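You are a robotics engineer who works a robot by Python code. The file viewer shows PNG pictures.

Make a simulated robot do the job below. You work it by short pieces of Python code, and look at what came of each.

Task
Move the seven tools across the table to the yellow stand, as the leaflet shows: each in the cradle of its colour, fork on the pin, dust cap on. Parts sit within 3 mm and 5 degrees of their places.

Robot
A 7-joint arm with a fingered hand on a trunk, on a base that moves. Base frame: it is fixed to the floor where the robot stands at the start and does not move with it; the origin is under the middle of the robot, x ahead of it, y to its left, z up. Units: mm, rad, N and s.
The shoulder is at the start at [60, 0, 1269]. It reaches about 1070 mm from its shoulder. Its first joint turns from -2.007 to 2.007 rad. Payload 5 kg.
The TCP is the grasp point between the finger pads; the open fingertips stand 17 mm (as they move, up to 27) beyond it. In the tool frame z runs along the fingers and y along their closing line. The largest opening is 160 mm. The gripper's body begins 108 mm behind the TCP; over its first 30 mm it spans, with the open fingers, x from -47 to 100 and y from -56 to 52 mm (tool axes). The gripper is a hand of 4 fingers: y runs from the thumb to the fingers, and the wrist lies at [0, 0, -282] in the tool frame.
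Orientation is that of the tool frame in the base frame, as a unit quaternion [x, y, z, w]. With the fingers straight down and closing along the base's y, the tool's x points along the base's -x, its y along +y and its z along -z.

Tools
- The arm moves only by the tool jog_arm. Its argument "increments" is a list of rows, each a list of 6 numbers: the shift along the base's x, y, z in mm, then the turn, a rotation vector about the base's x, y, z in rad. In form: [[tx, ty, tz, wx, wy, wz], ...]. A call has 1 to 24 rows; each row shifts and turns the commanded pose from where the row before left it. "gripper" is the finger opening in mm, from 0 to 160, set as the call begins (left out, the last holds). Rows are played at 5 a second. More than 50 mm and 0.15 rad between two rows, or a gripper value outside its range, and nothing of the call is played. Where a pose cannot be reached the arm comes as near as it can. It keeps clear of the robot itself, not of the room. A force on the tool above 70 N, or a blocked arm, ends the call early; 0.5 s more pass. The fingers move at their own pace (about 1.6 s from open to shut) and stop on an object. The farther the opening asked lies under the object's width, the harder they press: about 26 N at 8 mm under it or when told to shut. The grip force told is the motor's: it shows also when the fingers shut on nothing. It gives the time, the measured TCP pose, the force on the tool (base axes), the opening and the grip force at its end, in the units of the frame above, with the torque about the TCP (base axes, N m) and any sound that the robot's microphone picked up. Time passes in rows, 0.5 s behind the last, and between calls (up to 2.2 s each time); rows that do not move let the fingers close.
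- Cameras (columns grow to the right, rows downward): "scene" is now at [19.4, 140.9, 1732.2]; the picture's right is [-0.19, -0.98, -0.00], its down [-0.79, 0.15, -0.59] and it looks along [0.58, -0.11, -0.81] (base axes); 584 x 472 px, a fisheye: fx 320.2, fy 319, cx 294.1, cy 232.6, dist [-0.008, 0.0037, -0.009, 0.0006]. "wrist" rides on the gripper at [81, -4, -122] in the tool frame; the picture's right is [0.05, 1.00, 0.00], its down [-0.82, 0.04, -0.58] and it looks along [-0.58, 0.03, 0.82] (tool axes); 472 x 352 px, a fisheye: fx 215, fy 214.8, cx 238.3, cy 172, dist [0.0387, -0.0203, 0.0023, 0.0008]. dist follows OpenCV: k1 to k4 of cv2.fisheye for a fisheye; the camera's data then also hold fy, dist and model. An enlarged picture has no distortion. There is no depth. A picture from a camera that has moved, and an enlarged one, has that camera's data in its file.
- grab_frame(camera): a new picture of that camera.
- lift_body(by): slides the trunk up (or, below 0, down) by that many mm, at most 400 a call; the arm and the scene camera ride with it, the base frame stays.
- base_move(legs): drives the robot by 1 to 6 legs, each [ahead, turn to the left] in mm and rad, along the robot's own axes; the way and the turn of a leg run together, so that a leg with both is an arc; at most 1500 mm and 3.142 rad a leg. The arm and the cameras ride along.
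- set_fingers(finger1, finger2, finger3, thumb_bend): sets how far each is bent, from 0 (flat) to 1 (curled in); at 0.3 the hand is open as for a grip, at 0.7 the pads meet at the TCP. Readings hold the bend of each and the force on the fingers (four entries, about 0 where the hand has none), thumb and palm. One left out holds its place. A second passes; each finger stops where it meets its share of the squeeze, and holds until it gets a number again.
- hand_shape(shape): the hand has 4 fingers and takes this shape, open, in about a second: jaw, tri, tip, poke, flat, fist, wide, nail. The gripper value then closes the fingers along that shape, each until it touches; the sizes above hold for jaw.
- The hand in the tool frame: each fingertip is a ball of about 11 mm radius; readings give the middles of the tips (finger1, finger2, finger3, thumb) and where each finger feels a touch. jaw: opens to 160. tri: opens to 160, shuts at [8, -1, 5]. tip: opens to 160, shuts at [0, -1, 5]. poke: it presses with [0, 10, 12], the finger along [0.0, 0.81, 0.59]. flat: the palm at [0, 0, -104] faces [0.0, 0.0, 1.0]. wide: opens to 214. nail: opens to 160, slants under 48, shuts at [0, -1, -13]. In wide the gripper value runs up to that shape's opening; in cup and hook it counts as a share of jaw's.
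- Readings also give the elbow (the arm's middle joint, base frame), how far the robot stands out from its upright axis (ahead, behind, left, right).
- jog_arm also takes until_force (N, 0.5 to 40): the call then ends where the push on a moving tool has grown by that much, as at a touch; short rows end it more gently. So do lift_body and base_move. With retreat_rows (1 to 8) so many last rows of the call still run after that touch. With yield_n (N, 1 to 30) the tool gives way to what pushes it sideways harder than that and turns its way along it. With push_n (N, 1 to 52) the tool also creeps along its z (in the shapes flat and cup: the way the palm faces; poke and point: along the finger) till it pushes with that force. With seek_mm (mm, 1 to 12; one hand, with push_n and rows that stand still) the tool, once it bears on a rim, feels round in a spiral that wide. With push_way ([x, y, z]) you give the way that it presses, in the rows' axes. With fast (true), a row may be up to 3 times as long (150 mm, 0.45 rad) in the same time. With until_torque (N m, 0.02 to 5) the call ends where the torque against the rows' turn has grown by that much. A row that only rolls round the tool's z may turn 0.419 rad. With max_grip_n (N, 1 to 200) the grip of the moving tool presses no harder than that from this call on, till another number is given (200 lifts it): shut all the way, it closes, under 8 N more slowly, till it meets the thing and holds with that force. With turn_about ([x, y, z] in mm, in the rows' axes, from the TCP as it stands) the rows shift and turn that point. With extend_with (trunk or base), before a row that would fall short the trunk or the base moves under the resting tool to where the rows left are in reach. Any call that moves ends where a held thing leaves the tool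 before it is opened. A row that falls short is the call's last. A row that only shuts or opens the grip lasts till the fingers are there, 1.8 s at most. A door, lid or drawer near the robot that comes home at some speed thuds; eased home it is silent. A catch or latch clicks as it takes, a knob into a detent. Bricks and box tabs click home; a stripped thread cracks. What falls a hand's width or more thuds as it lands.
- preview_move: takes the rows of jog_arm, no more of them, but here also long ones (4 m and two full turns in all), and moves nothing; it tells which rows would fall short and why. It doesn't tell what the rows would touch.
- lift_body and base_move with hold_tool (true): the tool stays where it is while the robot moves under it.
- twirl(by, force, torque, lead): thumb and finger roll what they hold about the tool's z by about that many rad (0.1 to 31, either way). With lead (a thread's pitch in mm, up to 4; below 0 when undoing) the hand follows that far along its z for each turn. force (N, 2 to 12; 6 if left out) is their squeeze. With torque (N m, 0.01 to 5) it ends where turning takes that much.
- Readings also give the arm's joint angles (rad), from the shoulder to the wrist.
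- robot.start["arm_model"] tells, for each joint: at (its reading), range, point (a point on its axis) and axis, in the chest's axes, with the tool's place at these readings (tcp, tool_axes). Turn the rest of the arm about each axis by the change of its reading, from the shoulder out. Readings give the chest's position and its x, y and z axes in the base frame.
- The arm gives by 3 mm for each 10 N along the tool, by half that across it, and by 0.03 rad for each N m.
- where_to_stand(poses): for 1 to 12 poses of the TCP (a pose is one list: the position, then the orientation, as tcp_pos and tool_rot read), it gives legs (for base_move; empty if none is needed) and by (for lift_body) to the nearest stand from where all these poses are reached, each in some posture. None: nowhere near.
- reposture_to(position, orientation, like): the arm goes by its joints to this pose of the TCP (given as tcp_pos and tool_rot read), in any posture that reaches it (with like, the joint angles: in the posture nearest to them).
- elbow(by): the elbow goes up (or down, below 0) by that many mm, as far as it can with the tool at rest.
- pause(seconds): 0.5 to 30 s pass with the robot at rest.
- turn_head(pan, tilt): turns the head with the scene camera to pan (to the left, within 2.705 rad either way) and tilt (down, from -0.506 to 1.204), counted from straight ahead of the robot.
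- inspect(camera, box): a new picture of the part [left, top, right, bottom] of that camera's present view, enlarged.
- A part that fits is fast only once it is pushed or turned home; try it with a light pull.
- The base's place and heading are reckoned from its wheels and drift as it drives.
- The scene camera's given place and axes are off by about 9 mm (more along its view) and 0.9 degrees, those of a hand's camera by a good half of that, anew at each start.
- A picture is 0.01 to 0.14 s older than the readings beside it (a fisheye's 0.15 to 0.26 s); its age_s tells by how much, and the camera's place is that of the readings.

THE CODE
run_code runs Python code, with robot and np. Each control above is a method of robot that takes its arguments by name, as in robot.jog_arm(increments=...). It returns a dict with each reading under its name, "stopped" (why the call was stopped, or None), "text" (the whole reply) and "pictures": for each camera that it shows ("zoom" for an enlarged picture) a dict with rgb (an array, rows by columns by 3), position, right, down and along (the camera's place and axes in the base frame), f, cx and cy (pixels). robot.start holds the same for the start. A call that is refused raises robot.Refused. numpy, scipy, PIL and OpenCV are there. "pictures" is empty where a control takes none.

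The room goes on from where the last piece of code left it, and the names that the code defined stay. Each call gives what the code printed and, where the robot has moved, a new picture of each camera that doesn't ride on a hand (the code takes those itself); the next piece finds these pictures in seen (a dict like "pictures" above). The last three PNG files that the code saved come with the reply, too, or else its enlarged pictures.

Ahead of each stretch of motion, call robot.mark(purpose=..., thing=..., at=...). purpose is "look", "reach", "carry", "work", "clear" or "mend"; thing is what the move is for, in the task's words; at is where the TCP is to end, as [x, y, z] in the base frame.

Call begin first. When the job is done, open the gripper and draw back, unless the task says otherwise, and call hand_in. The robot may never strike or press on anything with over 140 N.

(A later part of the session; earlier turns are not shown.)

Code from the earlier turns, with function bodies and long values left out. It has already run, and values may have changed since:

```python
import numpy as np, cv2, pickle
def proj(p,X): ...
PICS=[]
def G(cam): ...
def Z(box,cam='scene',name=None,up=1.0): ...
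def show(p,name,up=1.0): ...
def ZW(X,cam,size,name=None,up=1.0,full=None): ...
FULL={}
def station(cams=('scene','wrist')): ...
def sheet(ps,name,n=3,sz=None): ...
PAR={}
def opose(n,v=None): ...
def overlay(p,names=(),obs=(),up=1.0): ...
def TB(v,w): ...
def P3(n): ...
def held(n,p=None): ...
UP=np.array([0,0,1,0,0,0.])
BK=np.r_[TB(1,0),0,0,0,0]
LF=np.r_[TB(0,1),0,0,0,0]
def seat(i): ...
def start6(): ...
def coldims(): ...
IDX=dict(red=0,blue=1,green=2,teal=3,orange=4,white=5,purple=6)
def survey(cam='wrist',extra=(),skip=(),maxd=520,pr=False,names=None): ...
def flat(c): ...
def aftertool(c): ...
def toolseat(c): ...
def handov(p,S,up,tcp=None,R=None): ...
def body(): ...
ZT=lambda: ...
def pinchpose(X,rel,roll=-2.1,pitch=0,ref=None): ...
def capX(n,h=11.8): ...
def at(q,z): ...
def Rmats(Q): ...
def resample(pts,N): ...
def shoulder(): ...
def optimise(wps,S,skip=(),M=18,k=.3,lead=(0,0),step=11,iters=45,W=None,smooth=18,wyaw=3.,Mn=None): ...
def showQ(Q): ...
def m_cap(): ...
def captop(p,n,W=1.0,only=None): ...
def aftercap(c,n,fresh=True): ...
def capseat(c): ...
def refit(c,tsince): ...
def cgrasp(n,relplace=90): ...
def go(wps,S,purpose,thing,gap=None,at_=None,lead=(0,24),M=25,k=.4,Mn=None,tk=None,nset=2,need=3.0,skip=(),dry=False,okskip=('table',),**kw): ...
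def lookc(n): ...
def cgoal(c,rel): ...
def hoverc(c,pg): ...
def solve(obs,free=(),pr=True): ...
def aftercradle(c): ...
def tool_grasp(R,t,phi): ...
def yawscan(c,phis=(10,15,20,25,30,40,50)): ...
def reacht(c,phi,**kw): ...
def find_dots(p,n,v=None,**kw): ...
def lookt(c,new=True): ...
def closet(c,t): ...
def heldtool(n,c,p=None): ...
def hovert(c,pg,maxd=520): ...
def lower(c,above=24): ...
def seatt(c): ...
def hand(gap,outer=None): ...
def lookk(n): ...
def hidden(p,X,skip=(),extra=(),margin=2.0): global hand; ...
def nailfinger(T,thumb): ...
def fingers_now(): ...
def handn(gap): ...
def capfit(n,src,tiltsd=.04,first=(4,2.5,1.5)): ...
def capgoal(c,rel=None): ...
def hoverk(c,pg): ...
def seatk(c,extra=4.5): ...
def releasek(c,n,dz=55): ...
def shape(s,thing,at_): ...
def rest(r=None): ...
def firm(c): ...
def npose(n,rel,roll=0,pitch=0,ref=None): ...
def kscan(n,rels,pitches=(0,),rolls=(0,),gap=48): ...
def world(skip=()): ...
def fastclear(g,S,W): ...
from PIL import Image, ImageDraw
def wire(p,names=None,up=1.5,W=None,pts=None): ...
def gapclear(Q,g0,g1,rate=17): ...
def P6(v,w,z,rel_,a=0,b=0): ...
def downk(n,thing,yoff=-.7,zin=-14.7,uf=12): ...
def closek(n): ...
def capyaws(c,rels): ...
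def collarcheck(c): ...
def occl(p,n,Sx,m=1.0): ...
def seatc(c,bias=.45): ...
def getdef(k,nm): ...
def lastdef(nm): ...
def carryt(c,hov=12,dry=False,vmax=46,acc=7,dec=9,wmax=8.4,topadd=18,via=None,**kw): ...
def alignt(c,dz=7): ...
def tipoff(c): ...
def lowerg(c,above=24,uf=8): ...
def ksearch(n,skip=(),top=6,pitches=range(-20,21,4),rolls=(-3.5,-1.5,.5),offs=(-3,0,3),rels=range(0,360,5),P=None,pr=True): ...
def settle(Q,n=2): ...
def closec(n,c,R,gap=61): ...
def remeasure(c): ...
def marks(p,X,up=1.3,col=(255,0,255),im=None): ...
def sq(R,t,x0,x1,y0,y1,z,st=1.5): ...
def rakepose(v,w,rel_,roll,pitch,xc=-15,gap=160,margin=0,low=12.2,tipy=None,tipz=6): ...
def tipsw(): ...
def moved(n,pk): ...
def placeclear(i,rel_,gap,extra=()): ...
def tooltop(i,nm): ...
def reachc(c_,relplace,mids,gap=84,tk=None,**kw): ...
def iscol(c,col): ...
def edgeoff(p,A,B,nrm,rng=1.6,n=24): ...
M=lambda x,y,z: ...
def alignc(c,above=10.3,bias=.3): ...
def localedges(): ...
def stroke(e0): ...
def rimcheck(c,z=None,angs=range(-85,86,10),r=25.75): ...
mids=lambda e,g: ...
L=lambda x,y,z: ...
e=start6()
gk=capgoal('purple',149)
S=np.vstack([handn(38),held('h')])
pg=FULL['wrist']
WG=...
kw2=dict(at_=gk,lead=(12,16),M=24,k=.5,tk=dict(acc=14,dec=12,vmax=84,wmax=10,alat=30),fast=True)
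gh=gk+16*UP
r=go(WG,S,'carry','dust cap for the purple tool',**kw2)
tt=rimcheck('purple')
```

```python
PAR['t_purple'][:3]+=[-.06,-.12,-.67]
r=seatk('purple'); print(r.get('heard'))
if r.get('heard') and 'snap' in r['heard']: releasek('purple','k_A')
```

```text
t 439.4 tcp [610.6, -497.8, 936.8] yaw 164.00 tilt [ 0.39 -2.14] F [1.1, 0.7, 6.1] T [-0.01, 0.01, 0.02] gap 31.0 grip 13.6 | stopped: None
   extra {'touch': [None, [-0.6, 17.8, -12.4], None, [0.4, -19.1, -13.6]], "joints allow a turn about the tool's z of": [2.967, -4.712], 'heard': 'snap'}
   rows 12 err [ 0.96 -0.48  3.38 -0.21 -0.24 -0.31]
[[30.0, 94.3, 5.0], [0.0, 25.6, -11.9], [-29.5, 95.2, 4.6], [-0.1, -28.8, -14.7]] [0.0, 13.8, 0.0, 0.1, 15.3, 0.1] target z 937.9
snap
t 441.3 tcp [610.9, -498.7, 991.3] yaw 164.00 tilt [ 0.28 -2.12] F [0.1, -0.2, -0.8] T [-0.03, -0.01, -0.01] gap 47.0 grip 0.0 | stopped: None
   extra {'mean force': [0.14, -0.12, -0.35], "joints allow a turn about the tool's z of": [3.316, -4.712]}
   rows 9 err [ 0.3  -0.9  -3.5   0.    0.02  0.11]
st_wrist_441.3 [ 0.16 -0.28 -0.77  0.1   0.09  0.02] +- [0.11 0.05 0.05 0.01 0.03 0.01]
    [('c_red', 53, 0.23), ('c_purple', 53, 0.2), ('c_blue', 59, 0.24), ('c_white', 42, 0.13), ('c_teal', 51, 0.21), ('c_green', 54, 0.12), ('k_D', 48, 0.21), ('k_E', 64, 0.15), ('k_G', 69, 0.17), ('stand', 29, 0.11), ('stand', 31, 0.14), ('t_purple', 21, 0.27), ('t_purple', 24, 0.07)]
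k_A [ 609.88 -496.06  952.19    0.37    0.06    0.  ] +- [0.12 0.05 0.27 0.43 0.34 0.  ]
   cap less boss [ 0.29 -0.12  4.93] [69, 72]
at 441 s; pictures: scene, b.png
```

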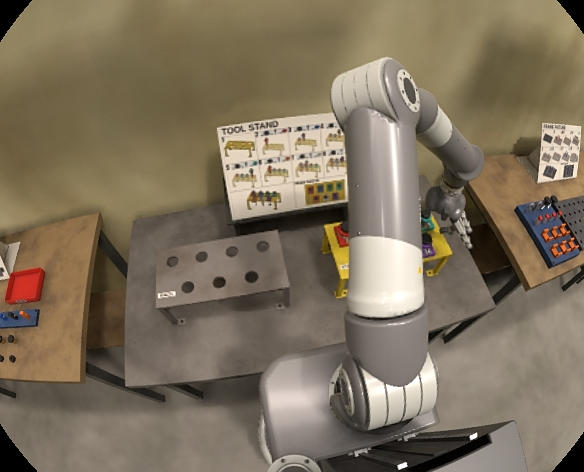

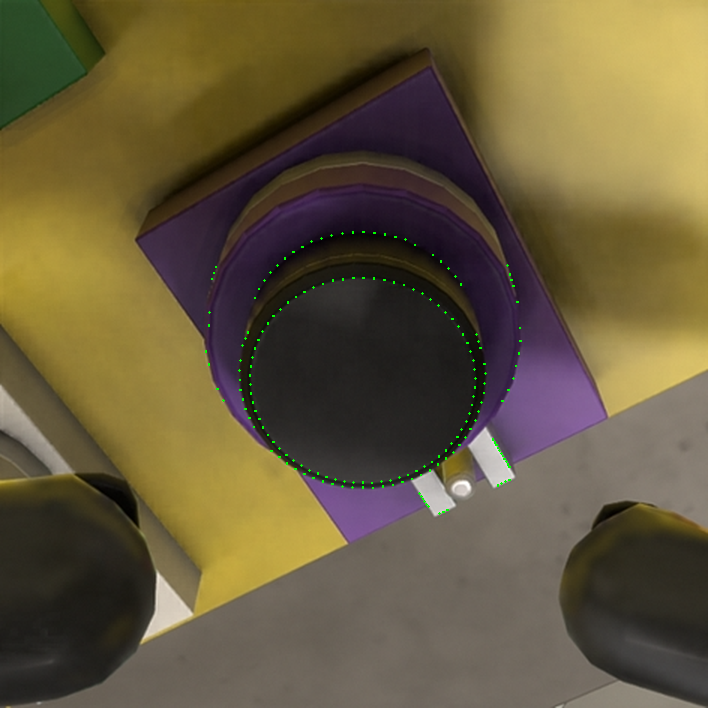

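```python
e=start6(); gf=P6(350,-750,1090,105)
r=go([e,e+30*UP-8*BK-8*LF,gf],handn(160),'clear','the seven tools on the stand',160,lead=(20,0),M=25,nset=2,tk=dict(acc=12,dec=10))
station(); G('scene')
Xc=np.r_[TB(507,-543),930]; a=ZW(Xc,'scene',150); b=ZW(Xc,'wrist',260); Z([300,175,350,212],'scene','c.png',1.6)
sheet([Image.fromarray(a['rgb']).resize((900,900),Image.BICUBIC)],'a.png',1,900); show(b,'b.png',1.9)
```

```text
12 rows [[459, -639, 992, 149], [458, -641, 998, 149], [451, -647, 1013, 148], [437, -662, 1031, 142], [419, -680, 1046, 135], [400, -700, 1059, 127], [382, -718, 1071, 119], [368, -732, 1079, 113], [358, -742, 1085, 108], [352, -748, 1089, 106], [350, -750, 1090, 105], [350, -750, 1090, 105], [350, -750, 1090, 105]]
  clear: [('k_F', (46.8, np.float64(0.0), [0, -92, -13])), ('k_G', (50.5, np.float64(0.0), [0, -92, -13])), ('k_E', (51.9, np.float64(0.0), [0, -118, -19])), ('t_white', (55.0, np.float64(0.0), [0, -92, -13]))]
   every row is in reach
t 443.8 tcp [532.4, -634.7, 1088.9] yaw 120.10 tilt [0.16 0.04] F [0.1, 0.5, 0.3] T [0.0, -0.01, -0.03] gap 159.6 grip 0.1 | stopped: None
   extra {'mean force': [-0.37, -0.19, -0.01], "joints allow a turn about the tool's z of": [3.142, -5.061]}
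   rows 12 err [-0.89 -1.77 -1.1  -0.    0.04 -0.16]
at 444 s; pictures: scene, c.png, a.png, b.png
```

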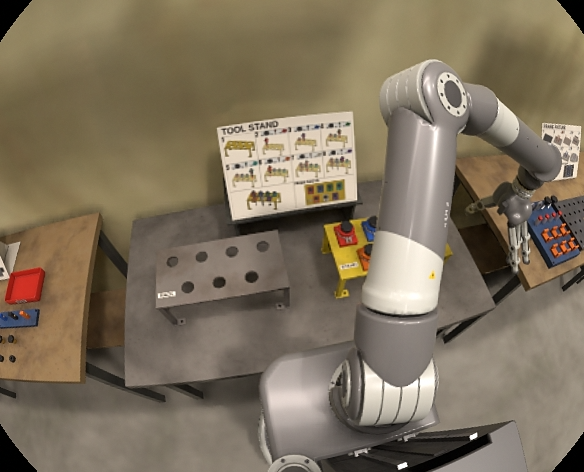

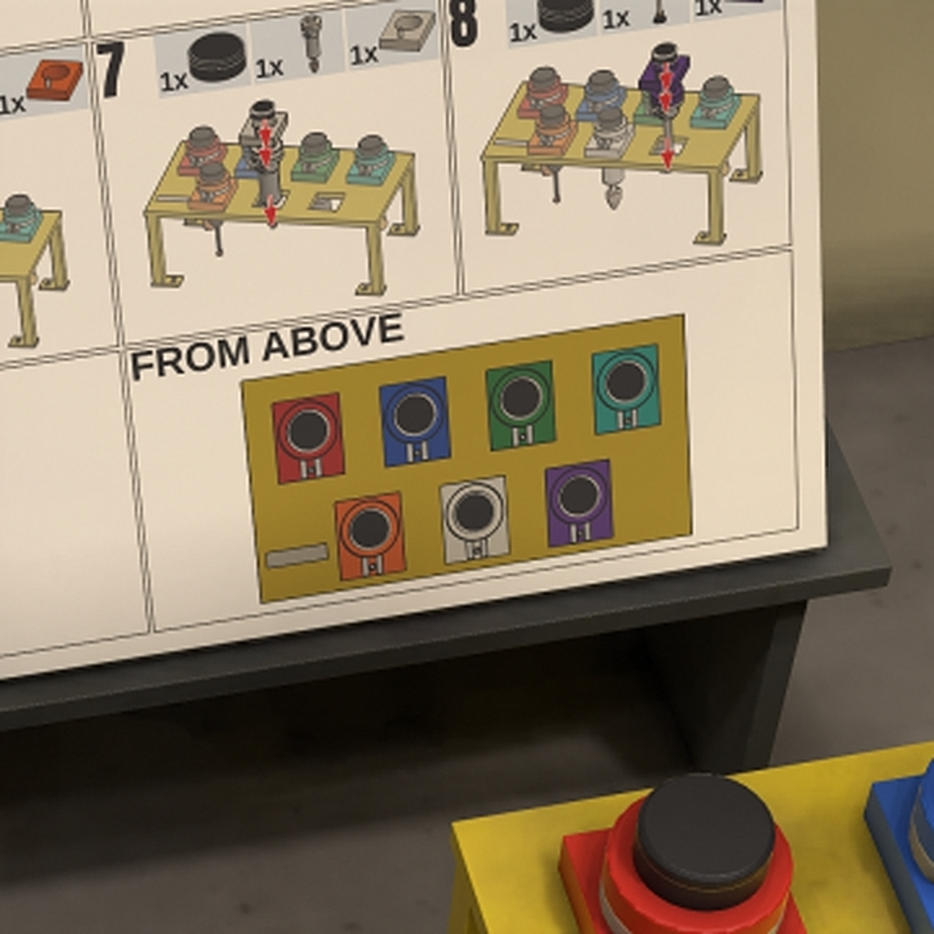

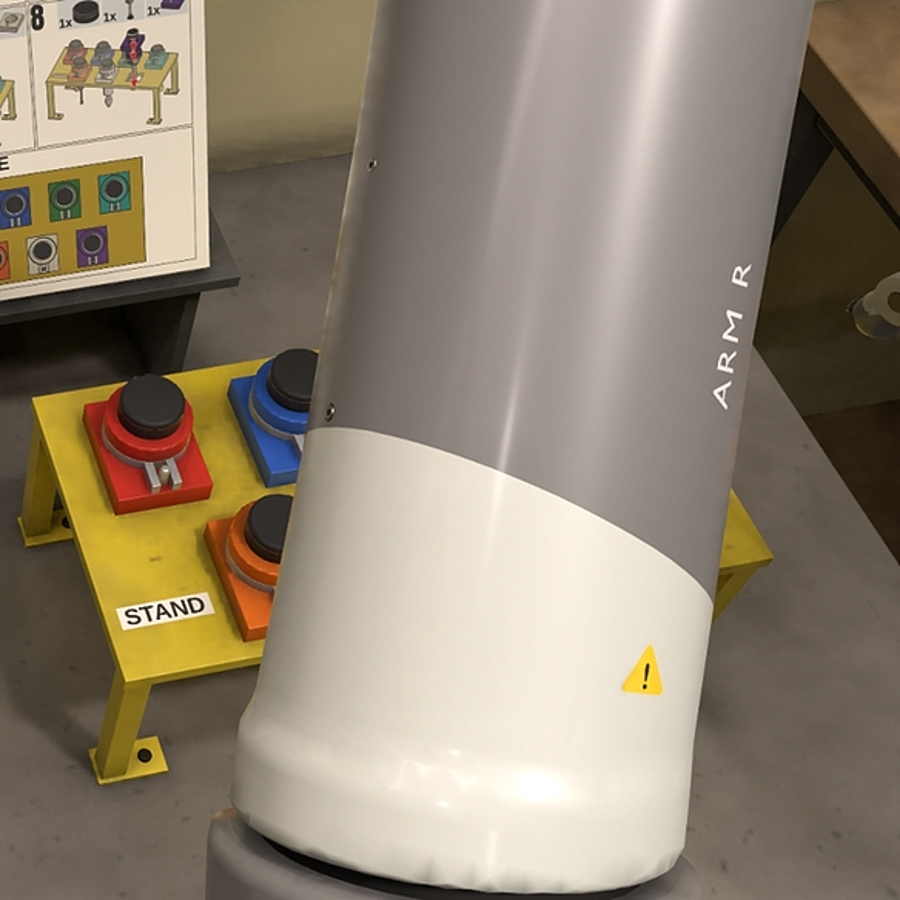

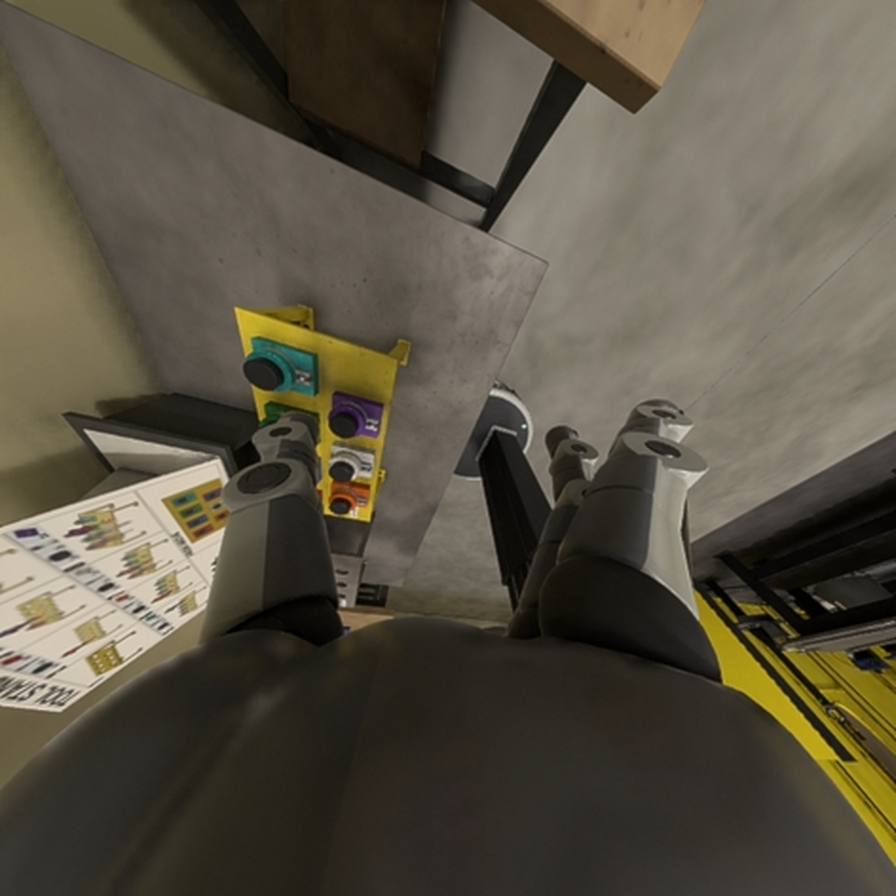

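```python
caps=dict(red='k_D',blue='k_E',green='k_G',teal='k_B',orange='k_C',white='k_F',purple='k_A')
for c_,k in caps.items():
    R,t=seat(IDX[c_]); Rc,tc=opose('c_'+c_); Rt,tt=opose('t_'+c_); Rk,tk_=opose(k); yaw=lambda A:np.degrees(np.arctan2((R.T@A)[1,0],(R.T@A)[0,0]))
    print('%-7s cradle %.1f mm %.1f deg | tool %.1f mm %.1f deg | cap xy %.1f mm, z %.1f, tilt %.1f'%(c_,np.linalg.norm(tc-t),yaw(Rc),np.linalg.norm(tt-t-[0,0,29.45]),yaw(Rt),np.linalg.norm((tk_-t)[:2]),tk_[2],np.degrees(np.arccos(Rk[2,2]))))
so=survey(maxd=600); solve(so)
ims=[overlay(ZW(P3('t_'+c_)-10*UP[:3],'wrist',45),[],[],1) for c_ in('teal','purple','white','orange')]+[overlay(ZW(P3('t_'+c_)-10*UP[:3],'scene',36),[],[],1) for c_ in('red','blue')]
sheet(ims,'a.png',3,450)
last=[p for p in (PICS.values() if isinstance(PICS,dict) else PICS) if abs(p['t']-441.3)<.2]; print(len(last))
gp=P3('t_green'); cand=[p for p in last if p['rgb'].shape[0]==p['rgb'].shape[1]]; best=min(cand,key=lambda p:np.linalg.norm(proj(p,gp[None])[0]-236)); show(best,'b.png',1.4)
```

```text
red     cradle 0.6 mm -0.0 deg | tool 0.9 mm -0.2 deg | cap xy 0.9 mm, z 951.7, tilt 1.3
blue    cradle 0.8 mm 0.1 deg | tool 1.7 mm 0.1 deg | cap xy 1.1 mm, z 951.5, tilt 1.6
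green   cradle 0.7 mm 0.1 deg | tool 1.5 mm 1.0 deg | cap xy 1.2 mm, z 951.6, tilt 0.4
teal    cradle 0.4 mm 0.1 deg | tool 1.0 mm -0.1 deg | cap xy 1.0 mm, z 951.5, tilt 0.9
orange  cradle 0.6 mm 0.2 deg | tool 1.4 mm 0.0 deg | cap xy 1.1 mm, z 951.6, tilt 1.7
white   cradle 0.5 mm 0.1 deg | tool 0.8 mm 0.1 deg | cap xy 0.8 mm, z 951.7, tilt 2.3
purple  cradle 0.8 mm 0.2 deg | tool 0.8 mm 0.1 deg | cap xy 1.0 mm, z 952.2, tilt 0.4
st_wrist_443.8 [-0.51  1.49  0.86  0.03 -0.04 -0.03] +- [0.17 0.1  0.16 0.02 0.03 0.01]
    [('c_purple', 50, 0.18), ('c_white', 71, 0.2), ('c_teal', 69, 0.22), ('c_orange', 71, 0.28), ('k_A', 72, 0.05), ('k_B', 76, 0.21), ('k_C', 66, 0.21), ('k_F', 53, 0.26), ('stand', 53, 0.16), ('stand', 57, 0.29)]
15
at 444 s; pictures: a.png, b.png
```

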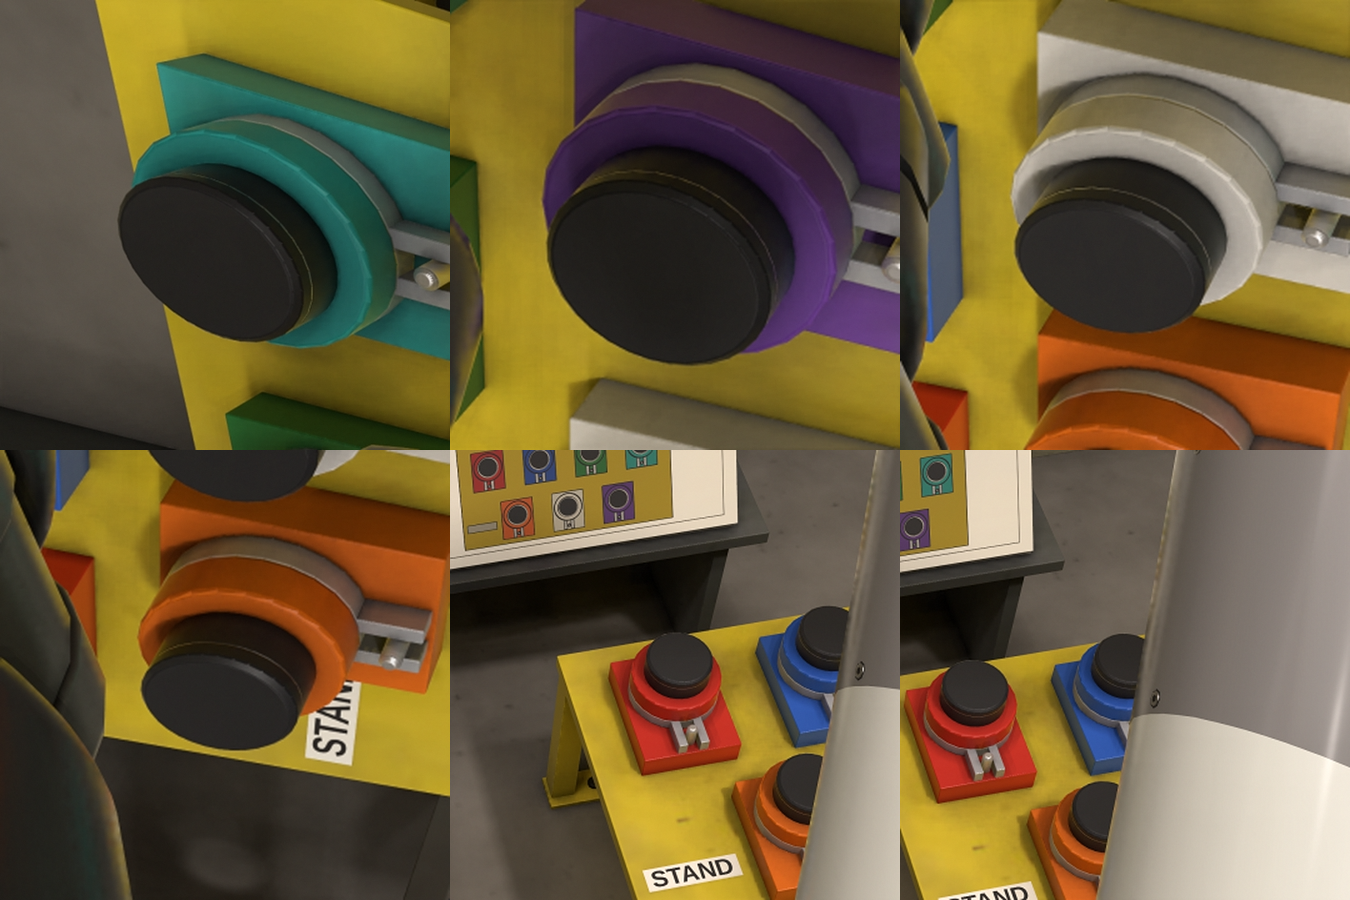

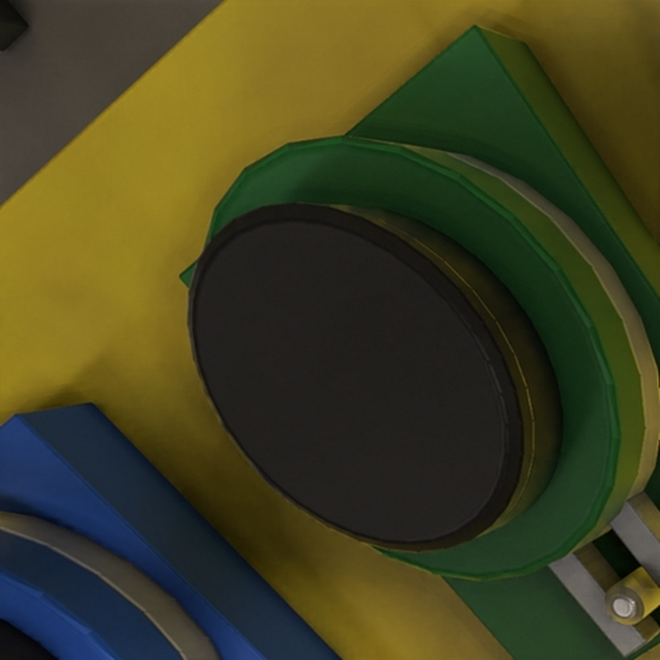

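Request:
hand_in()

```text
Handed in.
```

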